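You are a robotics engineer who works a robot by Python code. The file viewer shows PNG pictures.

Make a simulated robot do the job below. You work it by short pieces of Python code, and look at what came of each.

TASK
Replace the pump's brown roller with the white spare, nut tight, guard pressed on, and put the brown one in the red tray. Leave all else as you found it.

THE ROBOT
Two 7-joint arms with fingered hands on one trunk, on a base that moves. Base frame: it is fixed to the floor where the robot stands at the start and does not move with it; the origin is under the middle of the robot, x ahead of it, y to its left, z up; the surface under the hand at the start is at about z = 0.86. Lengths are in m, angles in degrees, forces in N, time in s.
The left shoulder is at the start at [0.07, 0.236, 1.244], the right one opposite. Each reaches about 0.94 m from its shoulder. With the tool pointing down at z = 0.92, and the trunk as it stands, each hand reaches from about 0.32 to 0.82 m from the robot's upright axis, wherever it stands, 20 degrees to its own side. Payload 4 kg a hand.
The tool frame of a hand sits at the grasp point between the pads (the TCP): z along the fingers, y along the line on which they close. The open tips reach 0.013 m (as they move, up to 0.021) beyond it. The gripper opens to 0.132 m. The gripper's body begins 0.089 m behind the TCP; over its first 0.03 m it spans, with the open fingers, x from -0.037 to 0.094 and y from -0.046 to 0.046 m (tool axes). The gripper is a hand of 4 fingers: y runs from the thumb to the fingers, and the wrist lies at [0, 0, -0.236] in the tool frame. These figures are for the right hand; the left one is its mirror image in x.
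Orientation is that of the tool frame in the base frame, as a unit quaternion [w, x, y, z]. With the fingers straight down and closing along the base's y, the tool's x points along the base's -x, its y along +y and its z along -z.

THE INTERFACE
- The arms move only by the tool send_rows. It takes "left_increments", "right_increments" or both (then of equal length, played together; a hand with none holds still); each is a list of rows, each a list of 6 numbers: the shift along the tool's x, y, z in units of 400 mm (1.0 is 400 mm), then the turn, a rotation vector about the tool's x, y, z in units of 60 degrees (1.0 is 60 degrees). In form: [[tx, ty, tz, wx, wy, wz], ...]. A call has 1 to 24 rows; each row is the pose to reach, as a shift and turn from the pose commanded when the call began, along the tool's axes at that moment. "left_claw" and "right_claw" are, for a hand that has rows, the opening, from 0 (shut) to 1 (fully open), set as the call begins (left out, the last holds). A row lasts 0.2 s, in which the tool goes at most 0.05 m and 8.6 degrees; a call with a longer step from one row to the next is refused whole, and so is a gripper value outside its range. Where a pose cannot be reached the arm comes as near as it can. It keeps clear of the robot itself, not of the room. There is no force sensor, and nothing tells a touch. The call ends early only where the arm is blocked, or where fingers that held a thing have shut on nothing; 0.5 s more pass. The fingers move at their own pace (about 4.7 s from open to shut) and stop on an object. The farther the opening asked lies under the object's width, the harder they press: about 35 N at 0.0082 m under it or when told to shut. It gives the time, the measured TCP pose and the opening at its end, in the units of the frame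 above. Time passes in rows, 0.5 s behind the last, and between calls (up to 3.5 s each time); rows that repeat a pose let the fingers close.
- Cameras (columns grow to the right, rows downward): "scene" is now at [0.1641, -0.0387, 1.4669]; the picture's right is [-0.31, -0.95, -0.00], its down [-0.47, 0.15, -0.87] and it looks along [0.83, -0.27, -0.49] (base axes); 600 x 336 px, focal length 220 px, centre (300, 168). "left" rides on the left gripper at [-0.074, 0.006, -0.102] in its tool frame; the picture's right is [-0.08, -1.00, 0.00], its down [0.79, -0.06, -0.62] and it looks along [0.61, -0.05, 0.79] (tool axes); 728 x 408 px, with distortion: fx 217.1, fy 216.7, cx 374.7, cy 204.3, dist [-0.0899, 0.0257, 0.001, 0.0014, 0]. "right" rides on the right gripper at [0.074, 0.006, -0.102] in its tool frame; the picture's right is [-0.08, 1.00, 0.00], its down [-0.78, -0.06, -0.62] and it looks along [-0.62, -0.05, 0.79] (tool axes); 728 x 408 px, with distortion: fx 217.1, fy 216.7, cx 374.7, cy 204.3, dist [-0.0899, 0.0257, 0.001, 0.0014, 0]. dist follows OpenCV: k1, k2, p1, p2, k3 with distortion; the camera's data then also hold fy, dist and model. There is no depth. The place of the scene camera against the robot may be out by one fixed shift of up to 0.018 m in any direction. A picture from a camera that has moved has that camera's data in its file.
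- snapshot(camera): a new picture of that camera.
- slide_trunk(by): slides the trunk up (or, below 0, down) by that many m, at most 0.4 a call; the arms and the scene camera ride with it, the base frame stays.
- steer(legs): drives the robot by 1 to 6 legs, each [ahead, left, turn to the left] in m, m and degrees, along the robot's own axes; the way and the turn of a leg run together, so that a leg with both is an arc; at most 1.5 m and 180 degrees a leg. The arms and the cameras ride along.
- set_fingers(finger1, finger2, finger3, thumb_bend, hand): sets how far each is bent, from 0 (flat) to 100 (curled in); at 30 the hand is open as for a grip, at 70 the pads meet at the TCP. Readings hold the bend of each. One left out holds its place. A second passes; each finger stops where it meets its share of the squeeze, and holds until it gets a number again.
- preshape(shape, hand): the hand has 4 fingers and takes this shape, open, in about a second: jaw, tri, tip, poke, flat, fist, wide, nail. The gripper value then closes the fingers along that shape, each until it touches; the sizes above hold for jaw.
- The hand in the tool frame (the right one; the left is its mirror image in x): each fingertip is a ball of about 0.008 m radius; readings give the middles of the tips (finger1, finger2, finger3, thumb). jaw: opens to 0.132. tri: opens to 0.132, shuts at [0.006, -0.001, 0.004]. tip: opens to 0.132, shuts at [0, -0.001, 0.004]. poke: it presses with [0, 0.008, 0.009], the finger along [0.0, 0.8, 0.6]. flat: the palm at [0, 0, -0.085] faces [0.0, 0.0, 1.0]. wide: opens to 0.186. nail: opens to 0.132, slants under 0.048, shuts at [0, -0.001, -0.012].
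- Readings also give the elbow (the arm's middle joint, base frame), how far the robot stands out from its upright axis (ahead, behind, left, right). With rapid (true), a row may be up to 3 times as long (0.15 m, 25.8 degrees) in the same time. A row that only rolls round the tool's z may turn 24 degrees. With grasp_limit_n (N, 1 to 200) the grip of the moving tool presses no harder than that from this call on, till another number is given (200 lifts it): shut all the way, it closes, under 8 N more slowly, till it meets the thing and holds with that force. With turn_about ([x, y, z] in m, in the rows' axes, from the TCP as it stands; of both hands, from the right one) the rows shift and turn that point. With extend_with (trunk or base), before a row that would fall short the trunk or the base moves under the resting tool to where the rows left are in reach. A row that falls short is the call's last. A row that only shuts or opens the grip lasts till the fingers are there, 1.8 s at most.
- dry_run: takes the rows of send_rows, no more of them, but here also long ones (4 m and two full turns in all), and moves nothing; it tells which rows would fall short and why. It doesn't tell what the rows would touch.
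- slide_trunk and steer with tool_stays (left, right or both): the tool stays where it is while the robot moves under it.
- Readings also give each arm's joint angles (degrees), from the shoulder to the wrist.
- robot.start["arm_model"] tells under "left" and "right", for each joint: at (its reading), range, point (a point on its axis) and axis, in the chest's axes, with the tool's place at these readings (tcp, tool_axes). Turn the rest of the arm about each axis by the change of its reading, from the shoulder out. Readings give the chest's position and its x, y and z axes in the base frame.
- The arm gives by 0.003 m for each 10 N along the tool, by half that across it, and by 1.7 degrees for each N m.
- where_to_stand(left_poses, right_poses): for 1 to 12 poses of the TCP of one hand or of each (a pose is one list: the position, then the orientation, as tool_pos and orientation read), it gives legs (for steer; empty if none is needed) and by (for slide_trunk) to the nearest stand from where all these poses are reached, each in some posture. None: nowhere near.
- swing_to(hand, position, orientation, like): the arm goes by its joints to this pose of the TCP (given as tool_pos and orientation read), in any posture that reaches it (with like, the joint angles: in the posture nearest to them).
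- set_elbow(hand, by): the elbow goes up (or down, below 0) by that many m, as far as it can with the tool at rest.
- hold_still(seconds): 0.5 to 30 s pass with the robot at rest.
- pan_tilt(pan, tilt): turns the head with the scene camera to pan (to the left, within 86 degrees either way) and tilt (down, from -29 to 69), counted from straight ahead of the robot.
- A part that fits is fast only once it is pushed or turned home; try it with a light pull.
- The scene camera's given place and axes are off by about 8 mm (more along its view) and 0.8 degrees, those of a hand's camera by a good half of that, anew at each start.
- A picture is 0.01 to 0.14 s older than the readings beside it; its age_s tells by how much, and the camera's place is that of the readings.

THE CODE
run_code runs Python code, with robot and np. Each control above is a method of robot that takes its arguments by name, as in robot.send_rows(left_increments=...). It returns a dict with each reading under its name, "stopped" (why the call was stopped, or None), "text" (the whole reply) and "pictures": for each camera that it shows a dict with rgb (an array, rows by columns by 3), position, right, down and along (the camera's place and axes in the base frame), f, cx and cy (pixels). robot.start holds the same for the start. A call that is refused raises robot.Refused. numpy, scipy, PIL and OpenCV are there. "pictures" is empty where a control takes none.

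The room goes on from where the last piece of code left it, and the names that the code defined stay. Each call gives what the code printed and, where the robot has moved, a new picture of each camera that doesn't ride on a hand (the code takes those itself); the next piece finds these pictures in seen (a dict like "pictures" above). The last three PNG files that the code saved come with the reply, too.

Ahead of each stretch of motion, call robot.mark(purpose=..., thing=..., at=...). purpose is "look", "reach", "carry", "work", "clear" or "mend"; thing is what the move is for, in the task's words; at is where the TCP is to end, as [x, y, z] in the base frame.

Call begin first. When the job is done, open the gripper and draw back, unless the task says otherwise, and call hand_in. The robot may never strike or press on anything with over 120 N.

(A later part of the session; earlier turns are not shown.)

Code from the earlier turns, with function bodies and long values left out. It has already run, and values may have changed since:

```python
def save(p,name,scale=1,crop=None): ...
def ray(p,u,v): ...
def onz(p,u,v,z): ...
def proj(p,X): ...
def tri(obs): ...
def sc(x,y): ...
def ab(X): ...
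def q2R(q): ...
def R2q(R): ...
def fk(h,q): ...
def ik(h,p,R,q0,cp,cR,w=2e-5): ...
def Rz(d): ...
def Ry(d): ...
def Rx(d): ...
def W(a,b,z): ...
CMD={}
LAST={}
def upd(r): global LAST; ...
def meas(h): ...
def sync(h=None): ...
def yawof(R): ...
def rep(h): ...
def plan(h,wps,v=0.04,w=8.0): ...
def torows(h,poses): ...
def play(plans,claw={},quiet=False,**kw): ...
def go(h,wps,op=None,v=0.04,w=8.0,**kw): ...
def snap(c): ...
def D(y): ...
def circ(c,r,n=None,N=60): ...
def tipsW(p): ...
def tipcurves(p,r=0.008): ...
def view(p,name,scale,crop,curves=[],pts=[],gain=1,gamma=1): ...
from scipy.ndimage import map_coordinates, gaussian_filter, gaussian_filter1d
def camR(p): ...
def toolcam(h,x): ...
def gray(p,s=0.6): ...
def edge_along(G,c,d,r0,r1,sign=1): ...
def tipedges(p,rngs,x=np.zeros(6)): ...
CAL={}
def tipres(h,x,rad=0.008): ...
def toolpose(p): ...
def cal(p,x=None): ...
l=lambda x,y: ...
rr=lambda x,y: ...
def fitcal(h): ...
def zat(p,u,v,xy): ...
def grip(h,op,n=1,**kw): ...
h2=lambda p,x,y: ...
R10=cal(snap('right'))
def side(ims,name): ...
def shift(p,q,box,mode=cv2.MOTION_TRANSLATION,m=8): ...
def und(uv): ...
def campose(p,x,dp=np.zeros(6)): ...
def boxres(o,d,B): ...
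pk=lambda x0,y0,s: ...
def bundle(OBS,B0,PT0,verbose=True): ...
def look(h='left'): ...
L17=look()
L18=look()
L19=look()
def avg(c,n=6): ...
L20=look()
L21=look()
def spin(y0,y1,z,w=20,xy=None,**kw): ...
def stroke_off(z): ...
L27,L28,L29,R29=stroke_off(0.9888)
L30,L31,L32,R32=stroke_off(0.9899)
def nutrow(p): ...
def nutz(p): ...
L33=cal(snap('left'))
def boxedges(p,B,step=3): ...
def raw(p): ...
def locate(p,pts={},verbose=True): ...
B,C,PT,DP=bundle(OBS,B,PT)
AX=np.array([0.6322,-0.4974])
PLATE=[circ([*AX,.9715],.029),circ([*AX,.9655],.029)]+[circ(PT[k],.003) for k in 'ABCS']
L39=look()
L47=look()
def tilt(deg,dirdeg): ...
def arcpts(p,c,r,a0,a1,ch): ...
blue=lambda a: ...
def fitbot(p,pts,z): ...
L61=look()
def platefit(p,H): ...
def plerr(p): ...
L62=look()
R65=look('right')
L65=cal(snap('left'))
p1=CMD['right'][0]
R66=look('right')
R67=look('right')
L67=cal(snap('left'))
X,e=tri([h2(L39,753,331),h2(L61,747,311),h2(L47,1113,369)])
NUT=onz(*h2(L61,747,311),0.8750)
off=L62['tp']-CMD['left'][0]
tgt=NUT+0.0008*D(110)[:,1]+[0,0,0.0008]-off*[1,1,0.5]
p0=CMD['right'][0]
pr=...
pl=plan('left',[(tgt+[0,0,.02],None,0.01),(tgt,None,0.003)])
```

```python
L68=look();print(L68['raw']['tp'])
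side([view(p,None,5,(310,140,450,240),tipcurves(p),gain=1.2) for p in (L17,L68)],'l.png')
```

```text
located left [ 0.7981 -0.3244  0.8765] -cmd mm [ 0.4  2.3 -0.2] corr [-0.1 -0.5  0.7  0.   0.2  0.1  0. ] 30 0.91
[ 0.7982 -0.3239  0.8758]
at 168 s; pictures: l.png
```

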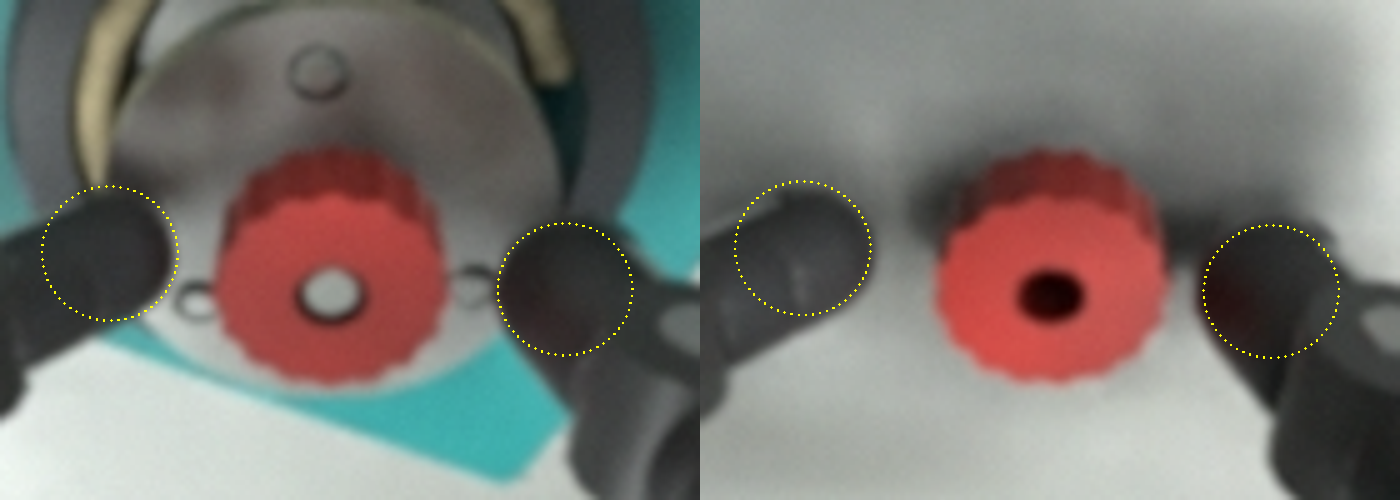

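```python
p1=CMD['left'][0]+[0.0015,-0.0004,-0.0013]
go('left',[(p1,None,0.0007)],op=0,grasp_limit_n=14)
grip('left',0)
L69=cal(snap('left'))
robot.mark(purpose='carry',thing='nut',at=[*AX,0.992])
go('left',[(p1+[0,0,.006],None,0.003),(p1+[0,0,.03],None,0.012)])
L70=cal(snap('left'));print(L70['tips'][[1,3]])
side([view(p,None,8,(345,160,410,230),gain=1.2) for p in (L68,L69,L70)],'l.png')
```

```text
left t 170.1 pos [ 0.7999 -0.3248  0.875 ] err mm [ 0.7  2.2 -0.4] rot err [-0.12  0.23  0.04] yaw 110.0 open 0.021 bend [20.0, 65.0, 19.0, 63.0] q [96.0, 42.0, -124.3, 83.7, -60.2, 7.5, 18.9] stopped None
left t 170.5 pos [ 0.7999 -0.3248  0.875 ] err mm [ 0.7  2.2 -0.4] rot err [-0.12  0.23  0.04] yaw 110.0 open 0.021 bend [25.0, 65.0, 25.0, 63.0] q [96.0, 42.0, -124.3, 83.7, -60.2, 7.5, 18.9] stopped None
left t 171.7 pos [ 0.7996 -0.3247  0.904 ] err mm [ 0.4  2.3 -1.4] rot err [-0.19  0.13  0.04] yaw 110.0 open 0.021 bend [26.0, 65.0, 25.0, 63.0] q [99.2, 43.4, -123.2, 86.0, -63.4, 8.3, 19.2] stopped None
[[-0.0003  0.0175  0.0046]
 [ 0.0001 -0.0207  0.0034]]
at 172 s; pictures: scene, l.png
```

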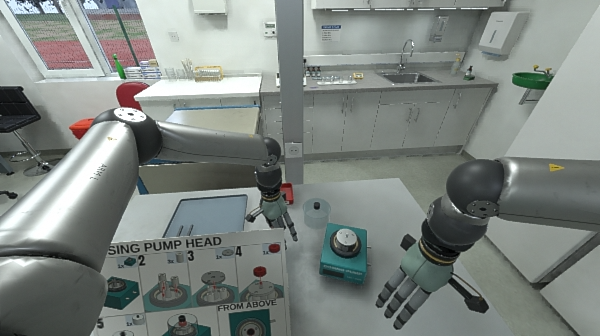

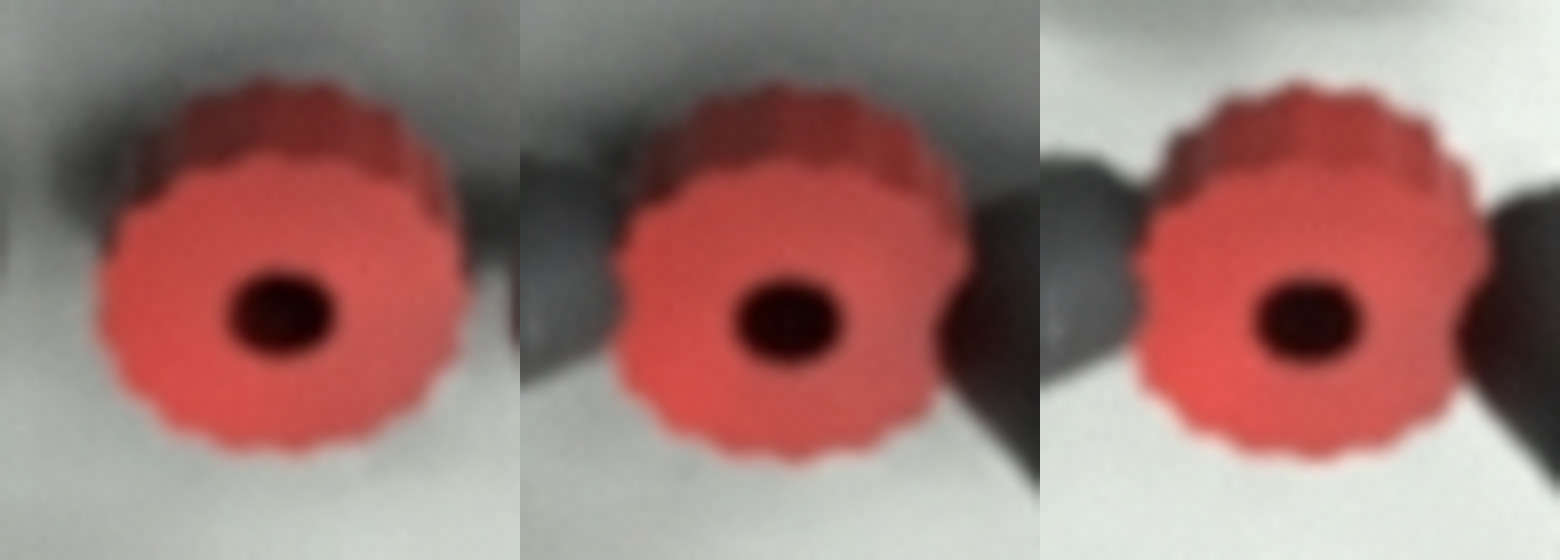

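```python
a0=AX+0.0012*D(228)[:2,1]
go('left',[(W(.86,-.07,0.94),D(112),0.035),(W(.865,-.08,0.99),D(128)),(W(.86,-.16,1.02),D(168)),(W(.79,-.26,1.025),D(208)),([*a0,1.016],D(228),0.016),([*a0,1.005],None,0.004)])
```

```text
left t 176.6 pos [ 0.635  -0.4973  1.0037] err mm [ 1.9  0.9 -1.3] rot err [0.16 0.2  0.16] yaw -131.8 open 0.0205 bend [26.0, 64.0, 26.0, 63.0] q [104.4, 16.9, -112.1, 83.7, -73.8, 15.7, 160.9] stopped None
at 177 s; pictures: scene
```

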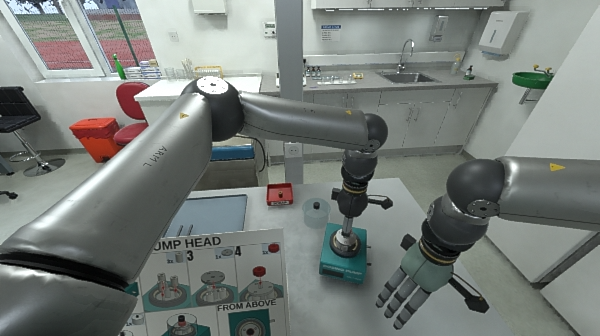

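```python
L71=look();R71=look('right')
side([view(L71,None,8,(330,135,425,235),[circ(PT[k],.003) for k in 'ABCS'],gain=1.1),view(R71,None,13,(355,285,415,346),[circ(PT['S'],.003)],gamma=.7)],'l.png')
def hole(p,c,r=9):
    a=gaussian_filter(np.asarray(p['rgb']).astype(float)[...,0],0.5);c=np.array(c,float)
    for it in range(3):
        yy,xx=np.mgrid[0:408,0:728];m=((xx-c[0])/r)**2+((yy-c[1])/(r*(0.8 if r>6 else .55)))**2<1
        lo,hi=a[m].min(),np.percentile(a[m],90);w=np.clip((0.35*lo+0.65*hi-a)/(0.3*(hi-lo)),0,1)*m
        c=np.array([(w*xx).sum(),(w*yy).sum()])/w.sum()
    return c
hl=hole(L71,(378,200));hr=hole(R71,proj(R71,onz(L71,*hl,L71['tp'][2]+.0005))[0],5);print(hl,hr)
NT,e=tri([(L71,*hl),(R71,*hr)]);print(NT,e,(NT[:2]-AX)*1000);nutT=L71['tR'].T@(NT-L71['tp']);print(nutT*1000)
```

```text
located left [ 0.6348 -0.4972  1.0043] -cmd mm [ 1.7  1.  -0.7] corr [-0.1  0.   0.3 -0.   0.   0.1 -0. ] 81 0.12
located right [ 0.4283 -0.5301  1.0101] -cmd mm [-1.7 -0.1  0.1] corr [-0.7 -0.2 -0.6 -0.   0.1 -0.  -0. ] 31 0.11
[376.8601 199.2732] [385.7308 331.2574]
[ 0.6342 -0.4969  1.0053] [0.0002, 0.0002] [1.9743 0.521 ]
[-0.211  -0.698  -0.9852]
at 177 s; pictures: l.png
```

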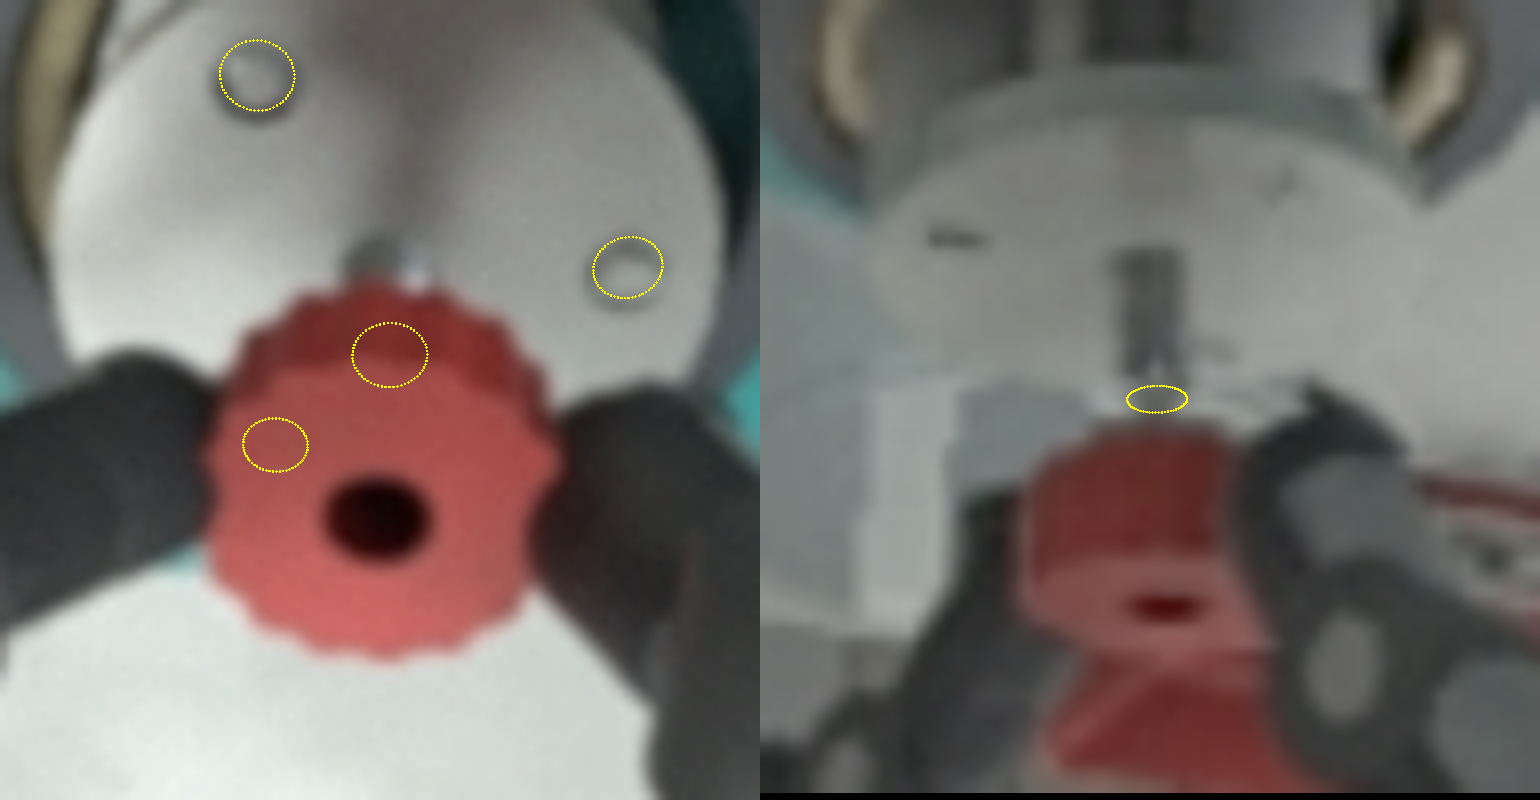

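```python
def nerr(p): return p['tp']+p['tR']@nutT-np.r_[AX,0.987]
e=nerr(L71);p1=CMD['left'][0]-np.r_[e[:2]*0.9,0.002]
go('left',[(p1,None,0.0006)])
L72=look();e=nerr(L72);print(e*1000)
```

```text
left t 177.9 pos [ 0.6338 -0.4962  1.0037] err mm [2.5 2.5 0.7] rot err [0.16 0.2  0.16] yaw -131.8 open 0.0205 bend [26.0, 64.0, 26.0, 63.0] q [104.2, 16.9, -112.0, 83.9, -73.7, 15.5, 161.2] stopped None
located left [ 0.6332 -0.4975  1.0024] -cmd mm [ 1.9  1.1 -0.6] corr [ 0.8 -0.6  0.1 -0.1 -0.   0.2 -0. ] 81 0.14
[ 0.3671  0.1709 16.3998]
at 178 s; pictures: scene
```

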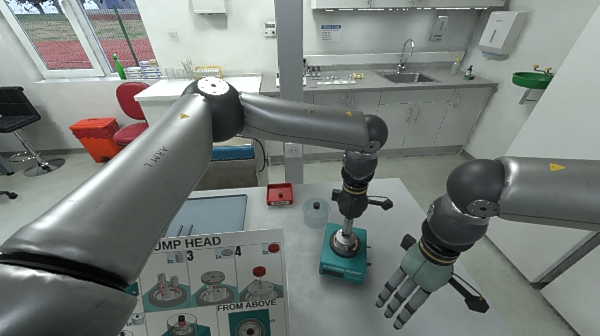

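```python
L72=look();e=nerr(L72);print(e*1000)
p1=CMD['left'][0]-np.r_[e[:2]*0.8,0]
go('left',[([p1[0],p1[1],0.997],None,0.0012)])
L73=look();e=nerr(L73);print(e*1000,hole(L73,(377,199)))
assert e[2]<0.0115 and np.linalg.norm(hole(L73,(377,199))-hl)<1.2
go('left',[([p1[0],p1[1],0.9902],None,0.0017)])
L74=look();R74=look('right');e=nerr(L74);print(e*1000,hole(L74,(377,199)),nutz(R74))
side([view(L74,None,8,(330,135,425,235),gain=1.1),view(R74,None,13,(355,285,415,346),gamma=.7)],'l.png')
```

```text
located left [ 0.6332 -0.4975  1.0024] -cmd mm [ 1.9  1.1 -0.6] corr [ 0.8 -0.6  0.1 -0.1 -0.   0.2 -0. ] 82 0.15
[ 0.3689  0.1682 16.3925]
left t 179.2 pos [ 0.6331 -0.4964  0.9978] err mm [2.1 2.4 0.8] rot err [0.16 0.2  0.16] yaw -131.8 open 0.0205 bend [26.0, 64.0, 26.0, 63.0] q [103.6, 16.8, -112.1, 83.7, -73.4, 15.0, 161.2] stopped None
located left [ 0.6329 -0.4975  0.9974] -cmd mm [1.9 1.3 0.4] corr [ 1.8 -0.2  0.4  0.  -0.1  0.  -0. ] 83 0.14
[ 0.0907  0.1697 11.4259] [376.8723 199.285 ]
left t 180.3 pos [ 0.6326 -0.497   0.9913] err mm [1.6 1.8 1.1] rot err [0.1  0.05 0.26] yaw -131.7 open 0.0204 bend [26.0, 64.0, 26.0, 63.0] q [103.0, 16.7, -112.3, 83.6, -72.9, 14.3, 161.2] stopped None
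located left [ 0.6326 -0.4983  0.9909] -cmd mm [1.6 0.5 0.7] corr [ 0.4 -1.  -0.5 -0.1  0.   0.1  0. ] 88 0.11
located right [ 0.4282 -0.5301  1.0102] -cmd mm [-1.8 -0.1  0.2] corr [-0.5 -0.4 -0.7 -0.   0.1 -0.1  0. ] 34 0.16
[-0.24   -0.5596  4.9352] [377.3515 199.6746] 0.9918565950209186
at 180 s; pictures: scene, l.png
```

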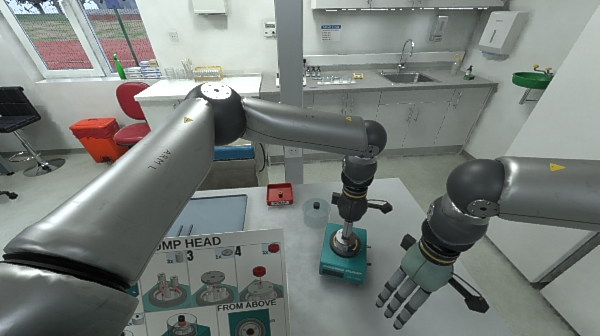

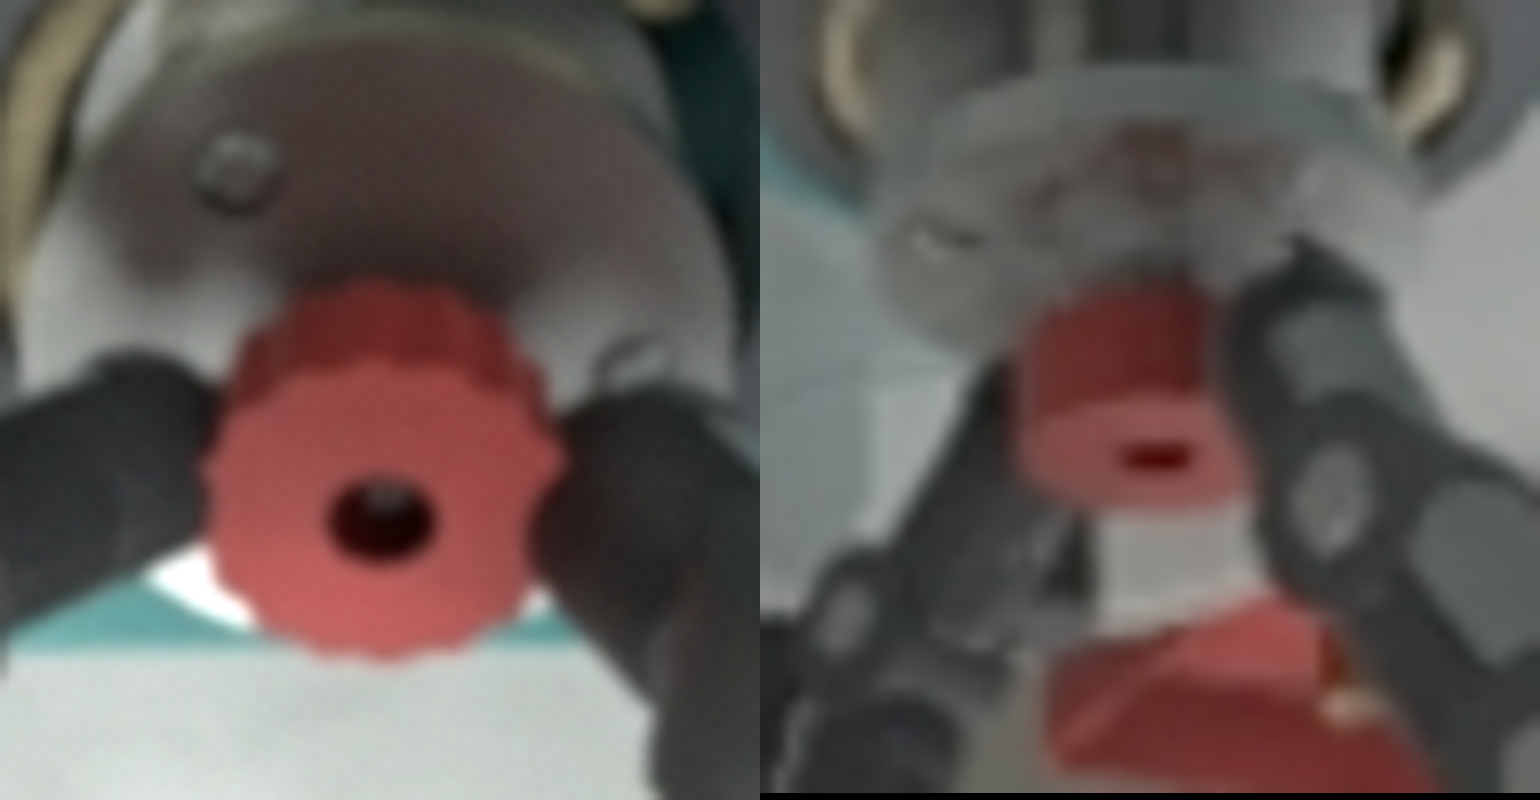

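```python
AC=AX-[0.0007,0.0002]
robot.mark(purpose='work',thing='nut',at=[*AX,0.986])
spin(228,150,0.9894,w=13,xy=AC)
spin(150,-105,0.9885,w=18,xy=AC)
L75=look();R75=look('right');print(nerr(L75)*1000,hole(L75,(377,199)))
side([view(L75,None,8,(330,135,425,235),gain=1.1),view(R75,None,13,(355,285,415,346),gamma=.7)],'l.png')
side([view(p,None,8,(345,160,410,230),gain=1.2) for p in (L27,L30,L75)],'l2.png')
```

```text
left t 181.8 pos [ 0.6323 -0.496   0.9907] err mm [0.8 1.6 1.3] rot err [-0.16  0.28  0.09] yaw 150.1 open 0.0207 bend [26.0, 64.0, 26.0, 63.0] q [110.6, 13.8, -125.1, 86.9, -60.5, 21.4, 89.1] stopped None
left t 185.1 pos [ 0.6333 -0.4977  0.9891] err mm [ 1.8 -0.1  0.6] rot err [0.   0.   0.05] yaw -105.0 open 0.0216 bend [26.0, 65.0, 26.0, 63.0] q [115.8, 9.9, -134.5, 88.6, -50.7, 25.9, -160.7] stopped None
located left [ 0.6334 -0.498   0.9893] -cmd mm [ 1.9 -0.4  0.8] corr [ 0.6 -0.6 -0.1 -0.3 -0.  18.9 -0. ] 87 0.28
located right [ 0.4279 -0.5304  1.0096] -cmd mm [-2.1 -0.4 -0.4] corr [-0.5 -0.7 -0.2 -0.   0.1 -0.1 -0. ] 32 0.09
[ 0.4493 -0.6447  3.2498] [378.1545 200.3198]
at 185 s; pictures: scene, l.png, l2.png
```

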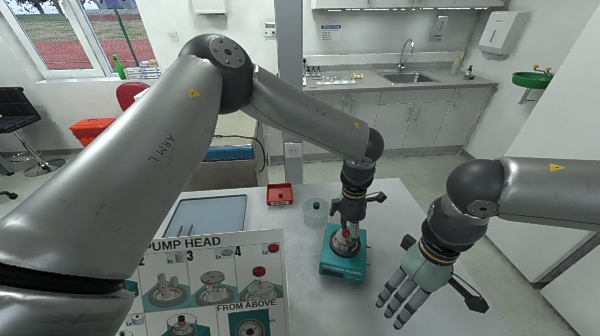

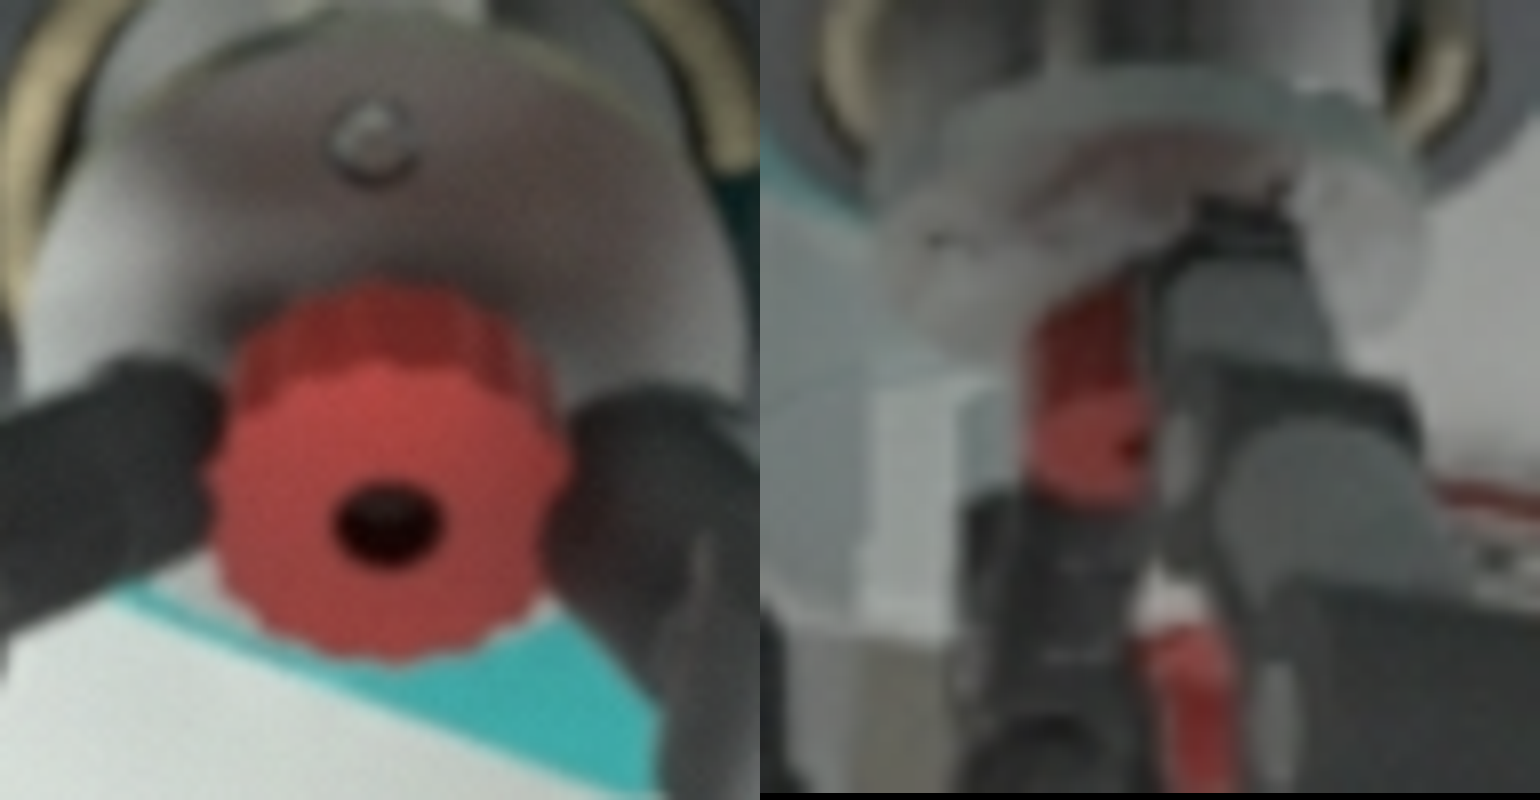

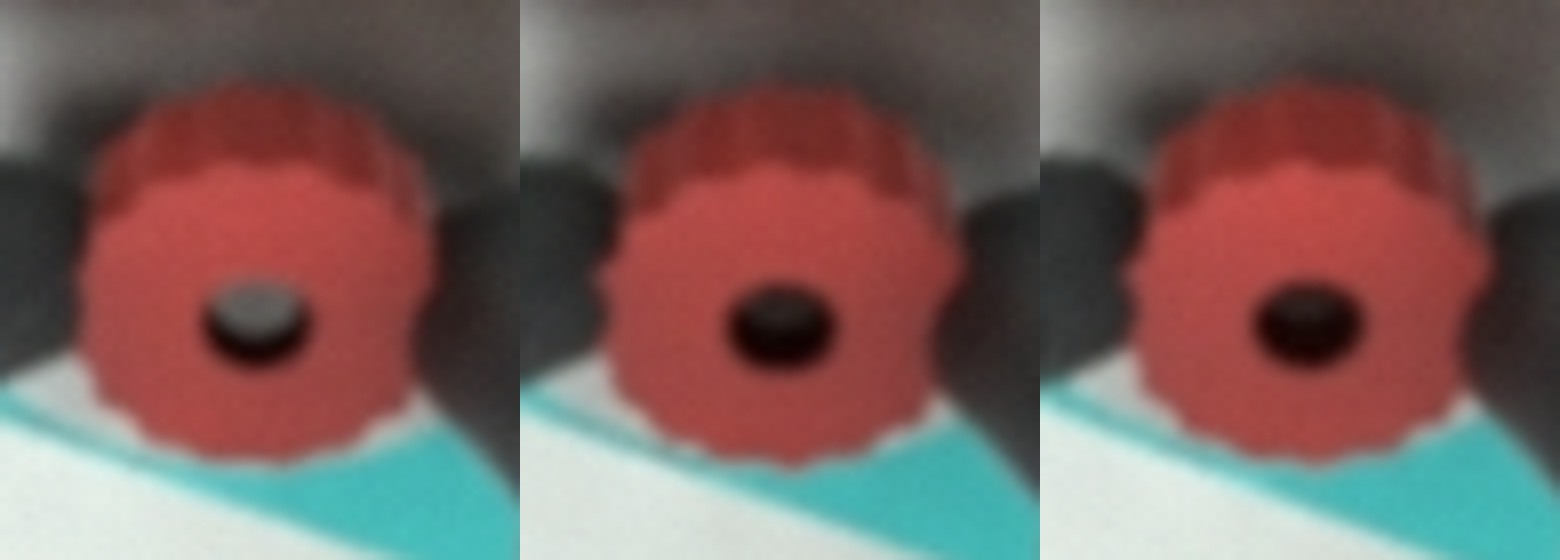

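```python
def rewind(y0,z,lim,y1=228):
    play({'left':[(np.array([*AC,z]),D(y0))]*6},claw={'left':0.04/0.132},quiet=True)
    t=np.array(LAST['left_fingertips'])
    if t[1,1]-t[3,1]-0.016<0.032: play({'left':[CMD['left']]*4},quiet=True)
    t=np.array(LAST['left_fingertips']);assert t[1,1]-t[3,1]-0.016>0.032,t
    spin(y0,y1,z,w=22,xy=AC,quiet=True)
    grip('left',0,grasp_limit_n=lim)
    a=look();b=look('right');print('nut z',nutz(b))
    return a,b
L76,R76=rewind(-105,0.9898,16)
spin(228,-105,0.9882,w=18,xy=AC);L77=cal(snap('left'))
L78,R78=rewind(-105,0.9887,16)
spin(228,-105,0.9872,w=18,xy=AC);L79=cal(snap('left'))
side([view(p,None,6,(345,160,410,230),gain=1.2) for p in (L76,L77,L78,L79)],'l.png')
side([view(p,None,12,(362,290,407,335),gamma=.7) for p in (R74,R76,R78)],'r.png')
```

```text
left t 192.9 pos [ 0.6331 -0.4966  0.9883] err mm [ 1.6  1.  -1.5] rot err [-0.09  0.21 -0.1 ] yaw -132.1 open 0.0219 bend [16.0, 64.0, 25.0, 63.0] q [100.6, 18.0, -108.6, 83.5, -75.6, 11.6, 159.8] stopped None
located left [ 0.6335 -0.4966  0.9882] -cmd mm [ 2.   1.  -1.6] corr [-0.1  0.1  0.1  0.  -0.   0.5 -0. ] 91 0.15
located right [ 0.4288 -0.5304  1.0096] -cmd mm [-1.2 -0.4 -0.4] corr [-1.  -0.7 -0.9 -0.1  0.2 -0.1 -0. ] 35 0.22
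nut z 0.9905332173753989
left t 197.2 pos [ 0.633  -0.4952  0.9884] err mm [1.5 2.4 0.2] rot err [-0.12  0.34 -0.27] yaw -105.3 open 0.0207 bend [17.0, 64.0, 27.0, 63.0] q [115.1, 10.7, -133.4, 88.7, -51.8, 25.4, -161.5] stopped None
left t 205.8 pos [ 0.6331 -0.4943  0.9882] err mm [ 1.6  3.3 -0.5] rot err [0.06 0.15 0.16] yaw -131.8 open 0.0234 bend [13.0, 64.0, 15.0, 63.0] q [102.3, 17.2, -111.7, 83.9, -73.3, 13.6, 161.1] stopped None
located left [ 0.6334 -0.4958  0.9874] -cmd mm [ 1.9  1.8 -1.3] corr [ 1.1 -0.3 -0.6 -0.  -0.1  0.2  0. ] 89 0.12
located right [ 0.4289 -0.5299  1.0098] -cmd mm [-1.1  0.1 -0.2] corr [-0.8 -0.7 -0.9 -0.1  0.2 -0.1  0. ] 38 0.3
nut z 0.9896221765224495
left t 210.1 pos [ 0.6316 -0.4939  0.9869] err mm [ 0.1  3.7 -0.3] rot err [ 0.09  0.07 -0.11] yaw -105.1 open 0.0226 bend [18.0, 64.0, 19.0, 64.0] q [114.8, 10.6, -133.1, 88.5, -52.3, 25.2, -161.8] stopped None
at 210 s; pictures: scene, l.png, r.png
```

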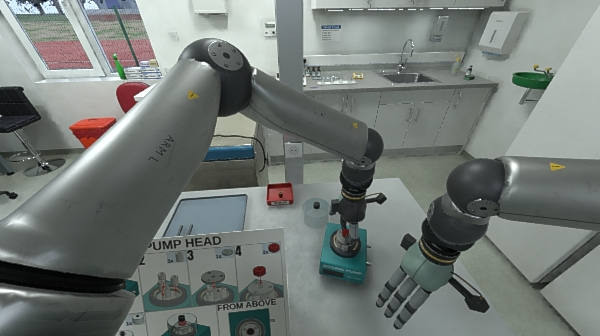

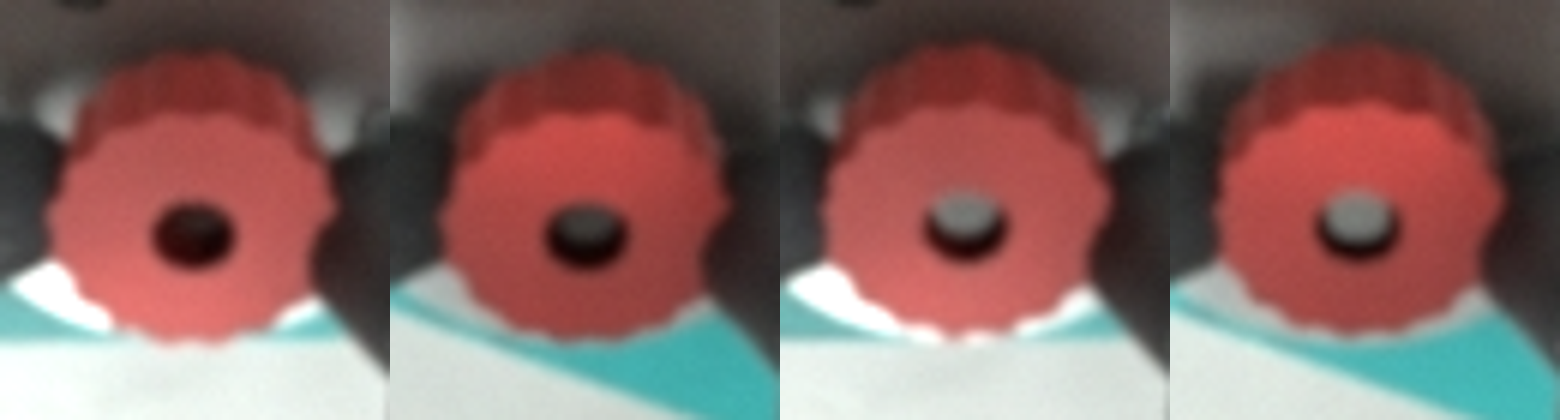

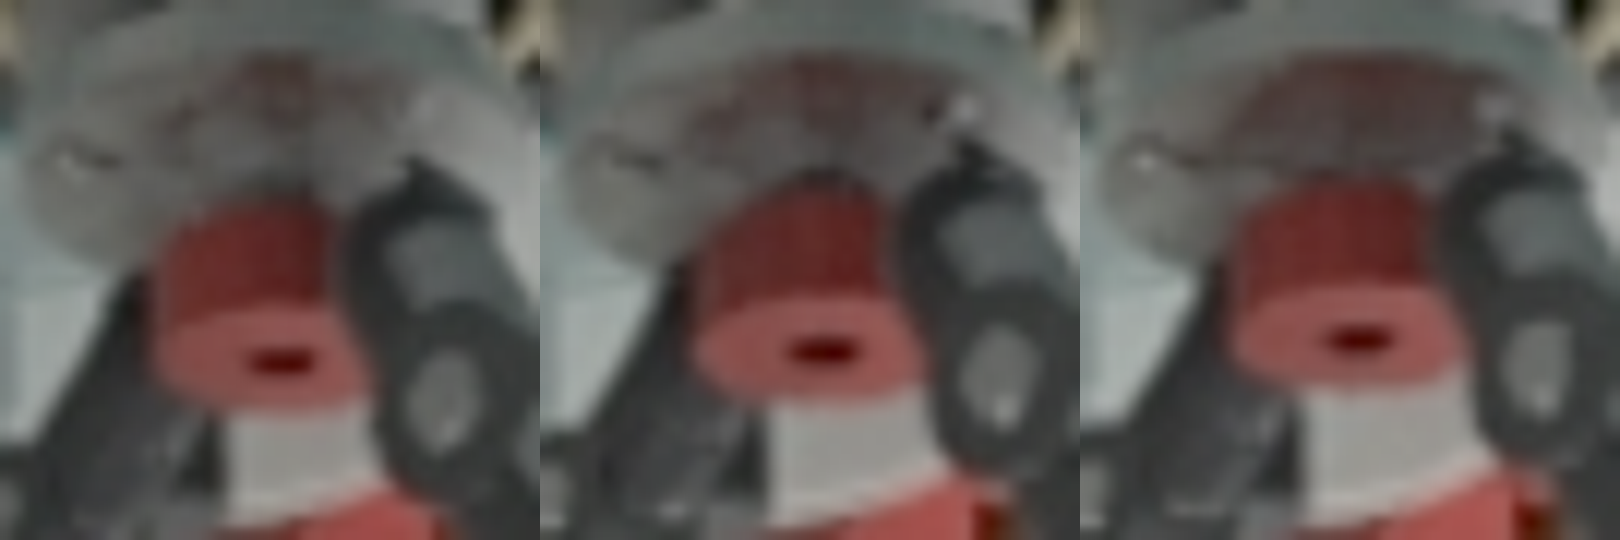

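```python
def ribs(p,ztool=-0.0005,N=None):
    tc=toolcam('left',CAL['left']);a=np.asarray(p['rgb']).astype(float);red=gaussian_filter((a[...,0]-a[...,1])/(a[...,0]+a[...,1]+20),0.6)
    c=np.array([0,-0.0007,ztool]);ang=np.radians(np.arange(-56,57,1.));rs=np.arange(0.009,0.0165,0.0001);rr=[]
    for an in ang:
        uv=proj(tc,c+np.outer(rs,[np.cos(an),np.sin(an),0]));v=map_coordinates(red,[uv[:,1],uv[:,0]],order=1)
        thr=v[:8].mean()*0.55;i=np.argmax(v<thr);rr.append(rs[i-1]+0.0001*(v[i-1]-thr)/(v[i-1]-v[i]+1e-9))
    rr=np.array(rr);best=None
    for n in ([N] if N else np.arange(12,22,0.5)):
        A=np.c_[np.cos(n*ang),np.sin(n*ang),np.vander(ang,5)];co=np.linalg.lstsq(A,rr,rcond=None)[0];amp=np.hypot(*co[:2])
        if best is None or amp>best[1]: best=(n,amp,np.degrees(np.arctan2(co[1],co[0]))/n)
    return best[0],round(best[1]*1000,2),round(best[2],1)
print([ribs(p) for p in (L17,L18,L19,L20,L21,L33,L70,L71,L74,L75,L76,L77,L78,L79)])
AC=AC+[-0.0007,-0.0012]
L80,R80=rewind(-105,0.9879,25)
spin(228,-20,0.9866,w=18,xy=AC);L81=look();R81=look('right')
print(ribs(L80),ribs(L81),shift(R80,R81,(330,200,440,262)))
side([view(p,None,8,(345,160,410,230),gain=1.2) for p in (L18,L80,L81)],'l.png')
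side([view(p,None,12,(362,290,407,335),gamma=.7) for p in (R10,R80,R81)],'r.png')
```

```text
[(np.float64(16.5), np.float64(0.2), np.float64(-2.0)), (np.float64(17.5), np.float64(0.2), np.float64(-0.9)), (np.float64(17.5), np.float64(0.18), np.float64(0.3)), (np.float64(17.0), np.float64(0.16), np.float64(0.4)), (np.float64(17.0), np.float64(0.18), np.float64(-0.6)), (np.float64(17.5), np.float64(0.18), np.float64(5.0)), (np.float64(16.5), np.float64(0.2), np.float64(10.4)), (np.float64(16.5), np.float64(0.23), np.float64(-8.1)), (np.float64(16.5), np.float64(0.2), np.float64(-9.5)), (np.float64(16.5), np.float64(0.18), np.float64(9.8)), (np.float64(16.0), np.float64(0.22), np.float64(6.6)), (np.float64(15.5), np.float64(0.14), np.float64(3.6)), (np.float64(15.0), np.float64(0.22), np.float64(4.4)), (np.float64(15.0), np.float64(0.17), np.float64(3.0))]
left t 217.1 pos [ 0.6313 -0.4967  0.9868] err mm [ 0.5  2.1 -1.1] rot err [0.12 0.3  0.01] yaw -132.0 open 0.0221 bend [11.0, 65.0, 13.0, 64.0] q [101.5, 17.1, -110.6, 83.4, -74.0, 12.9, 160.5] stopped None
located left [ 0.6319 -0.498   0.9864] -cmd mm [ 1.1  0.8 -1.5] corr [ 1.8 -0.1 -0.2  0.  -0.1  0.3  0. ] 88 0.12
located right [ 0.4285 -0.5301  1.0098] -cmd mm [-1.5 -0.1 -0.2] corr [-1.  -0.6 -0.8 -0.1  0.1 -0.1 -0. ] 35 0.15
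nut z 0.9887534058707044
left t 220.3 pos [ 0.6323 -0.4987  0.9861] err mm [ 1.5  0.1 -0.5] rot err [ 0.    0.   -0.04] yaw -20.0 open 0.022 bend [26.0, 65.0, 18.0, 64.0] q [112.0, 12.3, -128.3, 87.3, -57.4, 22.7, -79.4] stopped None
located left [ 0.6325 -0.4974  0.9861] -cmd mm [ 1.7  1.4 -0.5] corr [-0.2  0.9  1.2  0.3  0.3  8.  -0. ] 165 0.18
located right [ 0.4287 -0.5302  1.0097] -cmd mm [-1.3 -0.2 -0.3] corr [-0.9 -0.5 -0.8 -0.1  0.1 -0.  -0. ] 34 0.19
(np.float64(17.5), np.float64(0.2), np.float64(-2.4)) (np.float64(17.0), np.float64(0.21), np.float64(-1.8)) (array([0.41, 0.03], dtype=float32), 0.982)
at 220 s; pictures: scene, l.png, r.png
```

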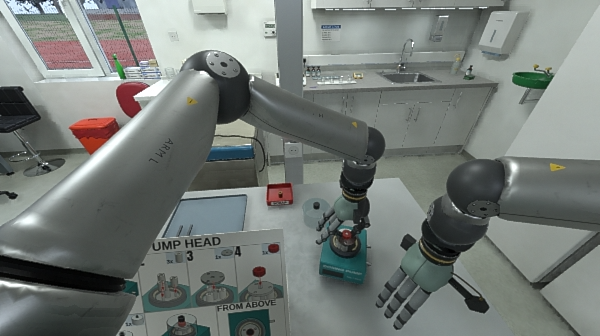

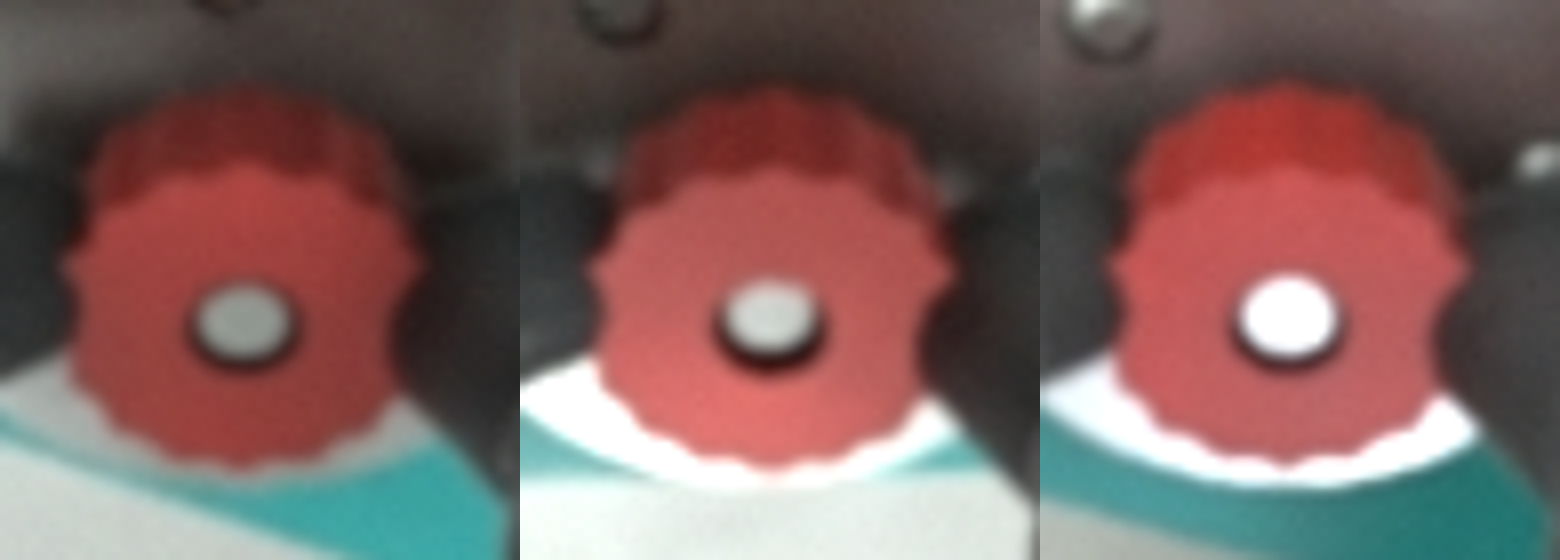

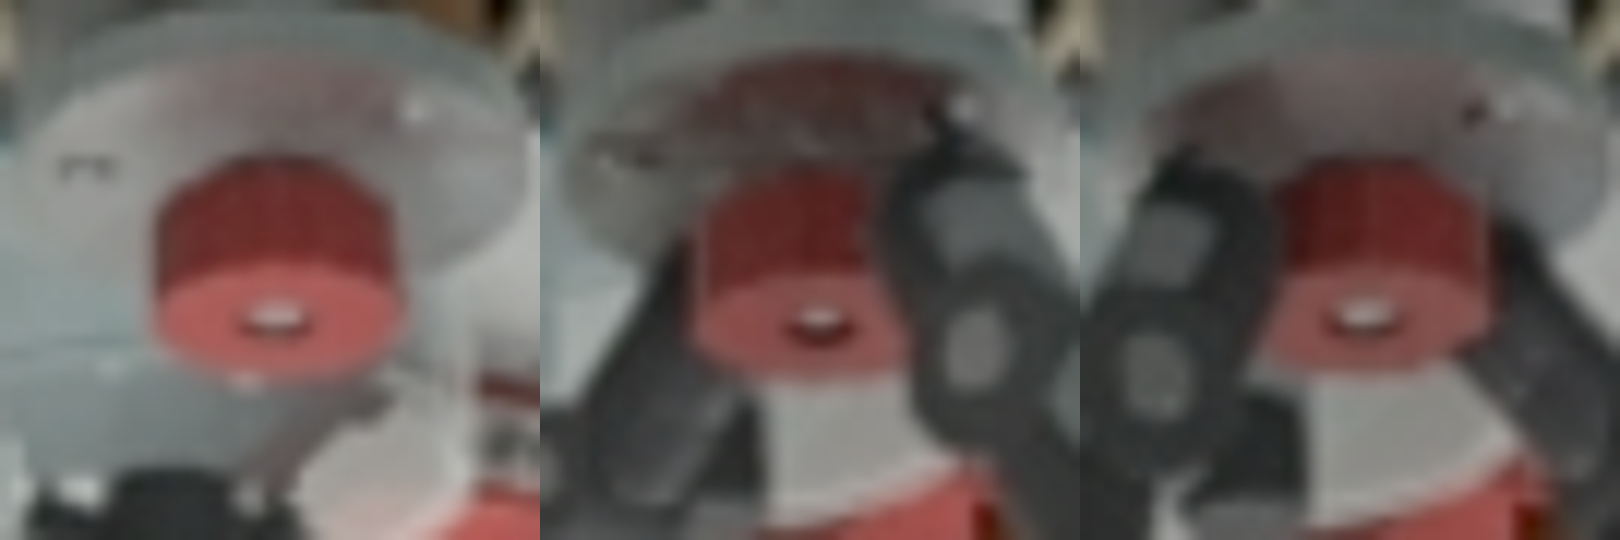

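```python
def tighten(y,yend,z,step=17):
    ph0=ribs(cal(snap('left')),N=16.5)[2];Rr0=cal(snap('right'));out=[]
    while y>yend+0.1:
        y1=max(yend,y-step);spin(y,y1,z,w=6,xy=AC,quiet=True);y=y1
        Rr=cal(snap('right'));p=cal(snap('left'));ph=ribs(p,N=16.5);out.append(p)
        sh=shift(Rr0,Rr,(365,195,435,250));d=(ph[2]-ph0+11)%22-11
        print(y,'yaw meas %.1f'%yawof(meas('left')[1]),'ribs',ph,'slip',round(d,1),'pump',sh,'open',LAST['left_opening'],np.array(LAST['left_fingertips'])[[1,3]].tolist(),LAST['stopped'])
        if abs(d)>4 or np.linalg.norm(sh[0])>1.5 or LAST['stopped']: break
    return y,out
YW,ps=tighten(-20,-105,0.9864)
side([view(p,None,5,(345,160,410,230),gain=1.2) for p in ps],'l.png')
```

```text
-37 yaw meas -37.2 ribs (16.5, np.float64(0.14), np.float64(-1.7)) slip 0.3 pump (array([0.05, 0.08], dtype=float32), 0.998) open 0.0221 [[0.0, 0.0186, 0.0033], [-0.0002, -0.018, 0.0033]] None
-54 yaw meas -54.2 ribs (16.5, np.float64(0.14), np.float64(-2.1)) slip -0.1 pump (array([-0.02, -0.04], dtype=float32), 0.996) open 0.0221 [[0.0, 0.0186, 0.0033], [-0.0002, -0.018, 0.0033]] None
-71 yaw meas -70.9 ribs (16.5, np.float64(0.15), np.float64(-1.8)) slip 0.2 pump (array([-0.4 , -0.06], dtype=float32), 0.984) open 0.0221 [[0.0, 0.0186, 0.0033], [-0.0002, -0.018, 0.0033]] None
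-88 yaw meas -87.9 ribs (16.5, np.float64(0.14), np.float64(-2.3)) slip -0.3 pump (array([-0.31, -0.16], dtype=float32), 0.981) open 0.0221 [[0.0, 0.0186, 0.0033], [-0.0002, -0.018, 0.0033]] None
-105 yaw meas -104.8 ribs (16.5, np.float64(0.14), np.float64(-2.0)) slip 0.0 pump (array([-0.34, -0.08], dtype=float32), 0.989) open 0.0221 [[0.0, 0.0186, 0.0033], [-0.0002, -0.018, 0.0033]] None
at 225 s; pictures: scene, l.png
```

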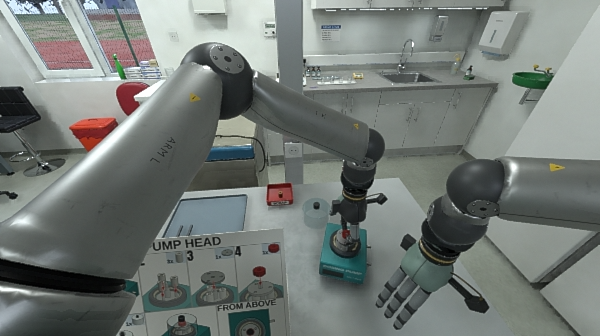

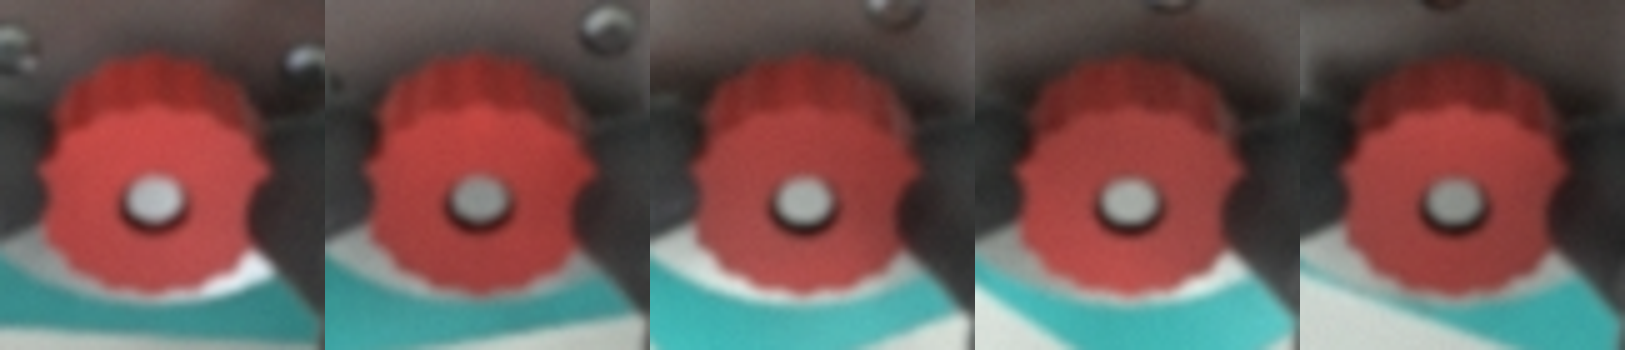

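```python
L82,R82=rewind(-105,0.9874,25,y1=110)
YW,ps=tighten(110,-100,0.9864,step=15)
side([view(p,None,5,(345,160,410,230),gain=1.2) for p in ([L82]+ps)[-5:]],'l.png')
```

```text
left t 231.7 pos [ 0.6322 -0.4966  0.9868] err mm [ 1.4  2.2 -0.6] rot err [ 0.07  0.09 -0.05] yaw 110.0 open 0.023 bend [13.0, 65.0, 13.0, 63.0] q [103.9, 16.5, -114.6, 84.4, -70.7, 15.2, 44.1] stopped None
located left [ 0.6307 -0.4974  0.9863] -cmd mm [-0.1  1.4 -1.1] corr [ 0.8 -0.3  0.5 -0.4 -0.2  0.6  0. ] 154 0.18
located right [ 0.4278 -0.5303  1.0107] -cmd mm [-2.2 -0.3  0.7] corr [ 0.1 -0.7 -0.6 -0.1  0.1 -0.1  0.1] 33 0.17
Traceback (most recent call last):
  File "code87", line 2, in <module>
    L82,R82=rewind(-105,0.9874,25,y1=110)
            ~~~~~~^^^^^^^^^^^^^^^^^^^^^^^
  File "code84", line 9, in rewind
    a=look();b=look('right');print('nut z',nutz(b))
                                           ~~~~^^^
  File "code39", line 9, in nutz
    def nutz(p): return zat(p,385,nutrow(p),AX)
                                  ~~~~~~^^^
  File "code39", line 5, in nutrow
    idx=np.where(red>25)[0];i0=idx[0];i1=i0
                               ~~~^^^
IndexError: index 0 is out of bounds for axis 0 with size 0
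at 232 s; pictures: scene
```

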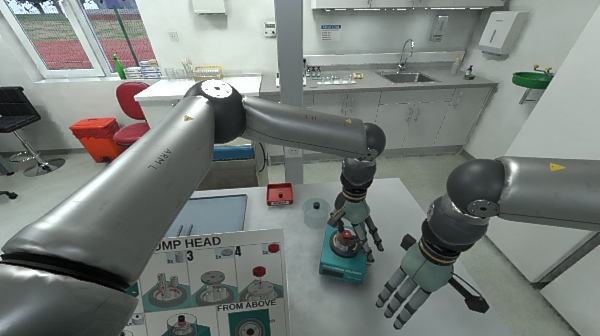

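```python
L82=look()
YW,ps=tighten(110,-100,0.9864,step=15)
side([view(p,None,5,(345,160,410,230),gain=1.2) for p in ([L82]+ps)[-5:]],'l.png')
view(cal(snap('right')),'r.png',4,(280,170,490,365),gamma=.7)
```

```text
located left [ 0.6307 -0.4974  0.9863] -cmd mm [-0.1  1.4 -1.1] corr [ 0.8 -0.3  0.5 -0.4 -0.1  0.6  0. ] 157 0.2
95 yaw meas 95.3 ribs (16.5, np.float64(0.16), np.float64(9.9)) slip 0.4 pump (array([-0.04, -0.09], dtype=float32), 0.997) open 0.023 [[0.0004, 0.0169, 0.0039], [-0.0003, -0.0192, 0.0031]] None
80 yaw meas 79.9 ribs (16.5, np.float64(0.18), np.float64(10.1)) slip 0.6 pump (array([-0.13, -0.04], dtype=float32), 0.997) open 0.023 [[0.0004, 0.0169, 0.0039], [-0.0003, -0.0192, 0.0031]] None
65 yaw meas 65.1 ribs (16.5, np.float64(0.18), np.float64(9.9)) slip 0.4 pump (array([0.03, 0.04], dtype=float32), 0.999) open 0.023 [[0.0004, 0.0169, 0.0039], [-0.0003, -0.0192, 0.0031]] None
50 yaw meas 49.9 ribs (16.5, np.float64(0.15), np.float64(10.0)) slip 0.5 pump (array([-0.09, -0.03], dtype=float32), 0.998) open 0.023 [[0.0004, 0.0169, 0.0039], [-0.0003, -0.0192, 0.0031]] None
35 yaw meas 35.1 ribs (16.5, np.float64(0.14), np.float64(9.6)) slip 0.1 pump (array([0.08, 0.02], dtype=float32), 0.993) open 0.0228 [[0.0004, 0.0169, 0.0039], [-0.0003, -0.0192, 0.0031]] None
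20 yaw meas 20.1 ribs (16.5, np.float64(0.18), np.float64(10.7)) slip 1.2 pump (array([0.02, 0.17], dtype=float32), 0.982) open 0.0232 [[0.0004, 0.0169, 0.0039], [-0.0003, -0.0192, 0.0031]] None
5 yaw meas 5.3 ribs (16.5, np.float64(0.19), np.float64(10.3)) slip 0.8 pump (array([0.06, 0.05], dtype=float32), 0.986) open 0.0232 [[0.0004, 0.0169, 0.0039], [-0.0003, -0.0192, 0.0031]] None
-10 yaw meas -10.0 ribs (16.5, np.float64(0.2), np.float64(9.9)) slip 0.4 pump (array([-0.01,  0.08], dtype=float32), 0.987) open 0.0232 [[0.0004, 0.0169, 0.0039], [-0.0003, -0.0192, 0.0031]] None
-25 yaw meas -24.8 ribs (16.5, np.float64(0.2), np.float64(9.7)) slip 0.2 pump (array([0.02, 0.02], dtype=float32), 0.983) open 0.023 [[0.0004, 0.0169, 0.0039], [-0.0003, -0.0192, 0.0031]] None
-40 yaw meas -39.9 ribs (16.5, np.float64(0.18), np.float64(8.7)) slip -0.8 pump (array([ 0.07, -0.02], dtype=float32), 0.985) open 0.023 [[0.0004, 0.0169, 0.0039], [-0.0003, -0.0192, 0.0031]] None
-55 yaw meas -54.6 ribs (16.5, np.float64(0.18), np.float64(7.2)) slip -2.3 pump (array([0.16, 0.2 ], dtype=float32), 0.991) open 0.023 [[-0.0002, 0.0177, 0.0038], [-0.0003, -0.0192, 0.0031]] None
-70 yaw meas -69.5 ribs (16.5, np.float64(0.17), np.float64(4.8)) slip -4.7 pump (array([ 0.05, -0.09], dtype=float32), 0.999) open 0.023 [[-0.0002, 0.0177, 0.0038], [-0.0003, -0.0192, 0.0031]] None
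at 243 s; pictures: scene, l.png, r.png
```

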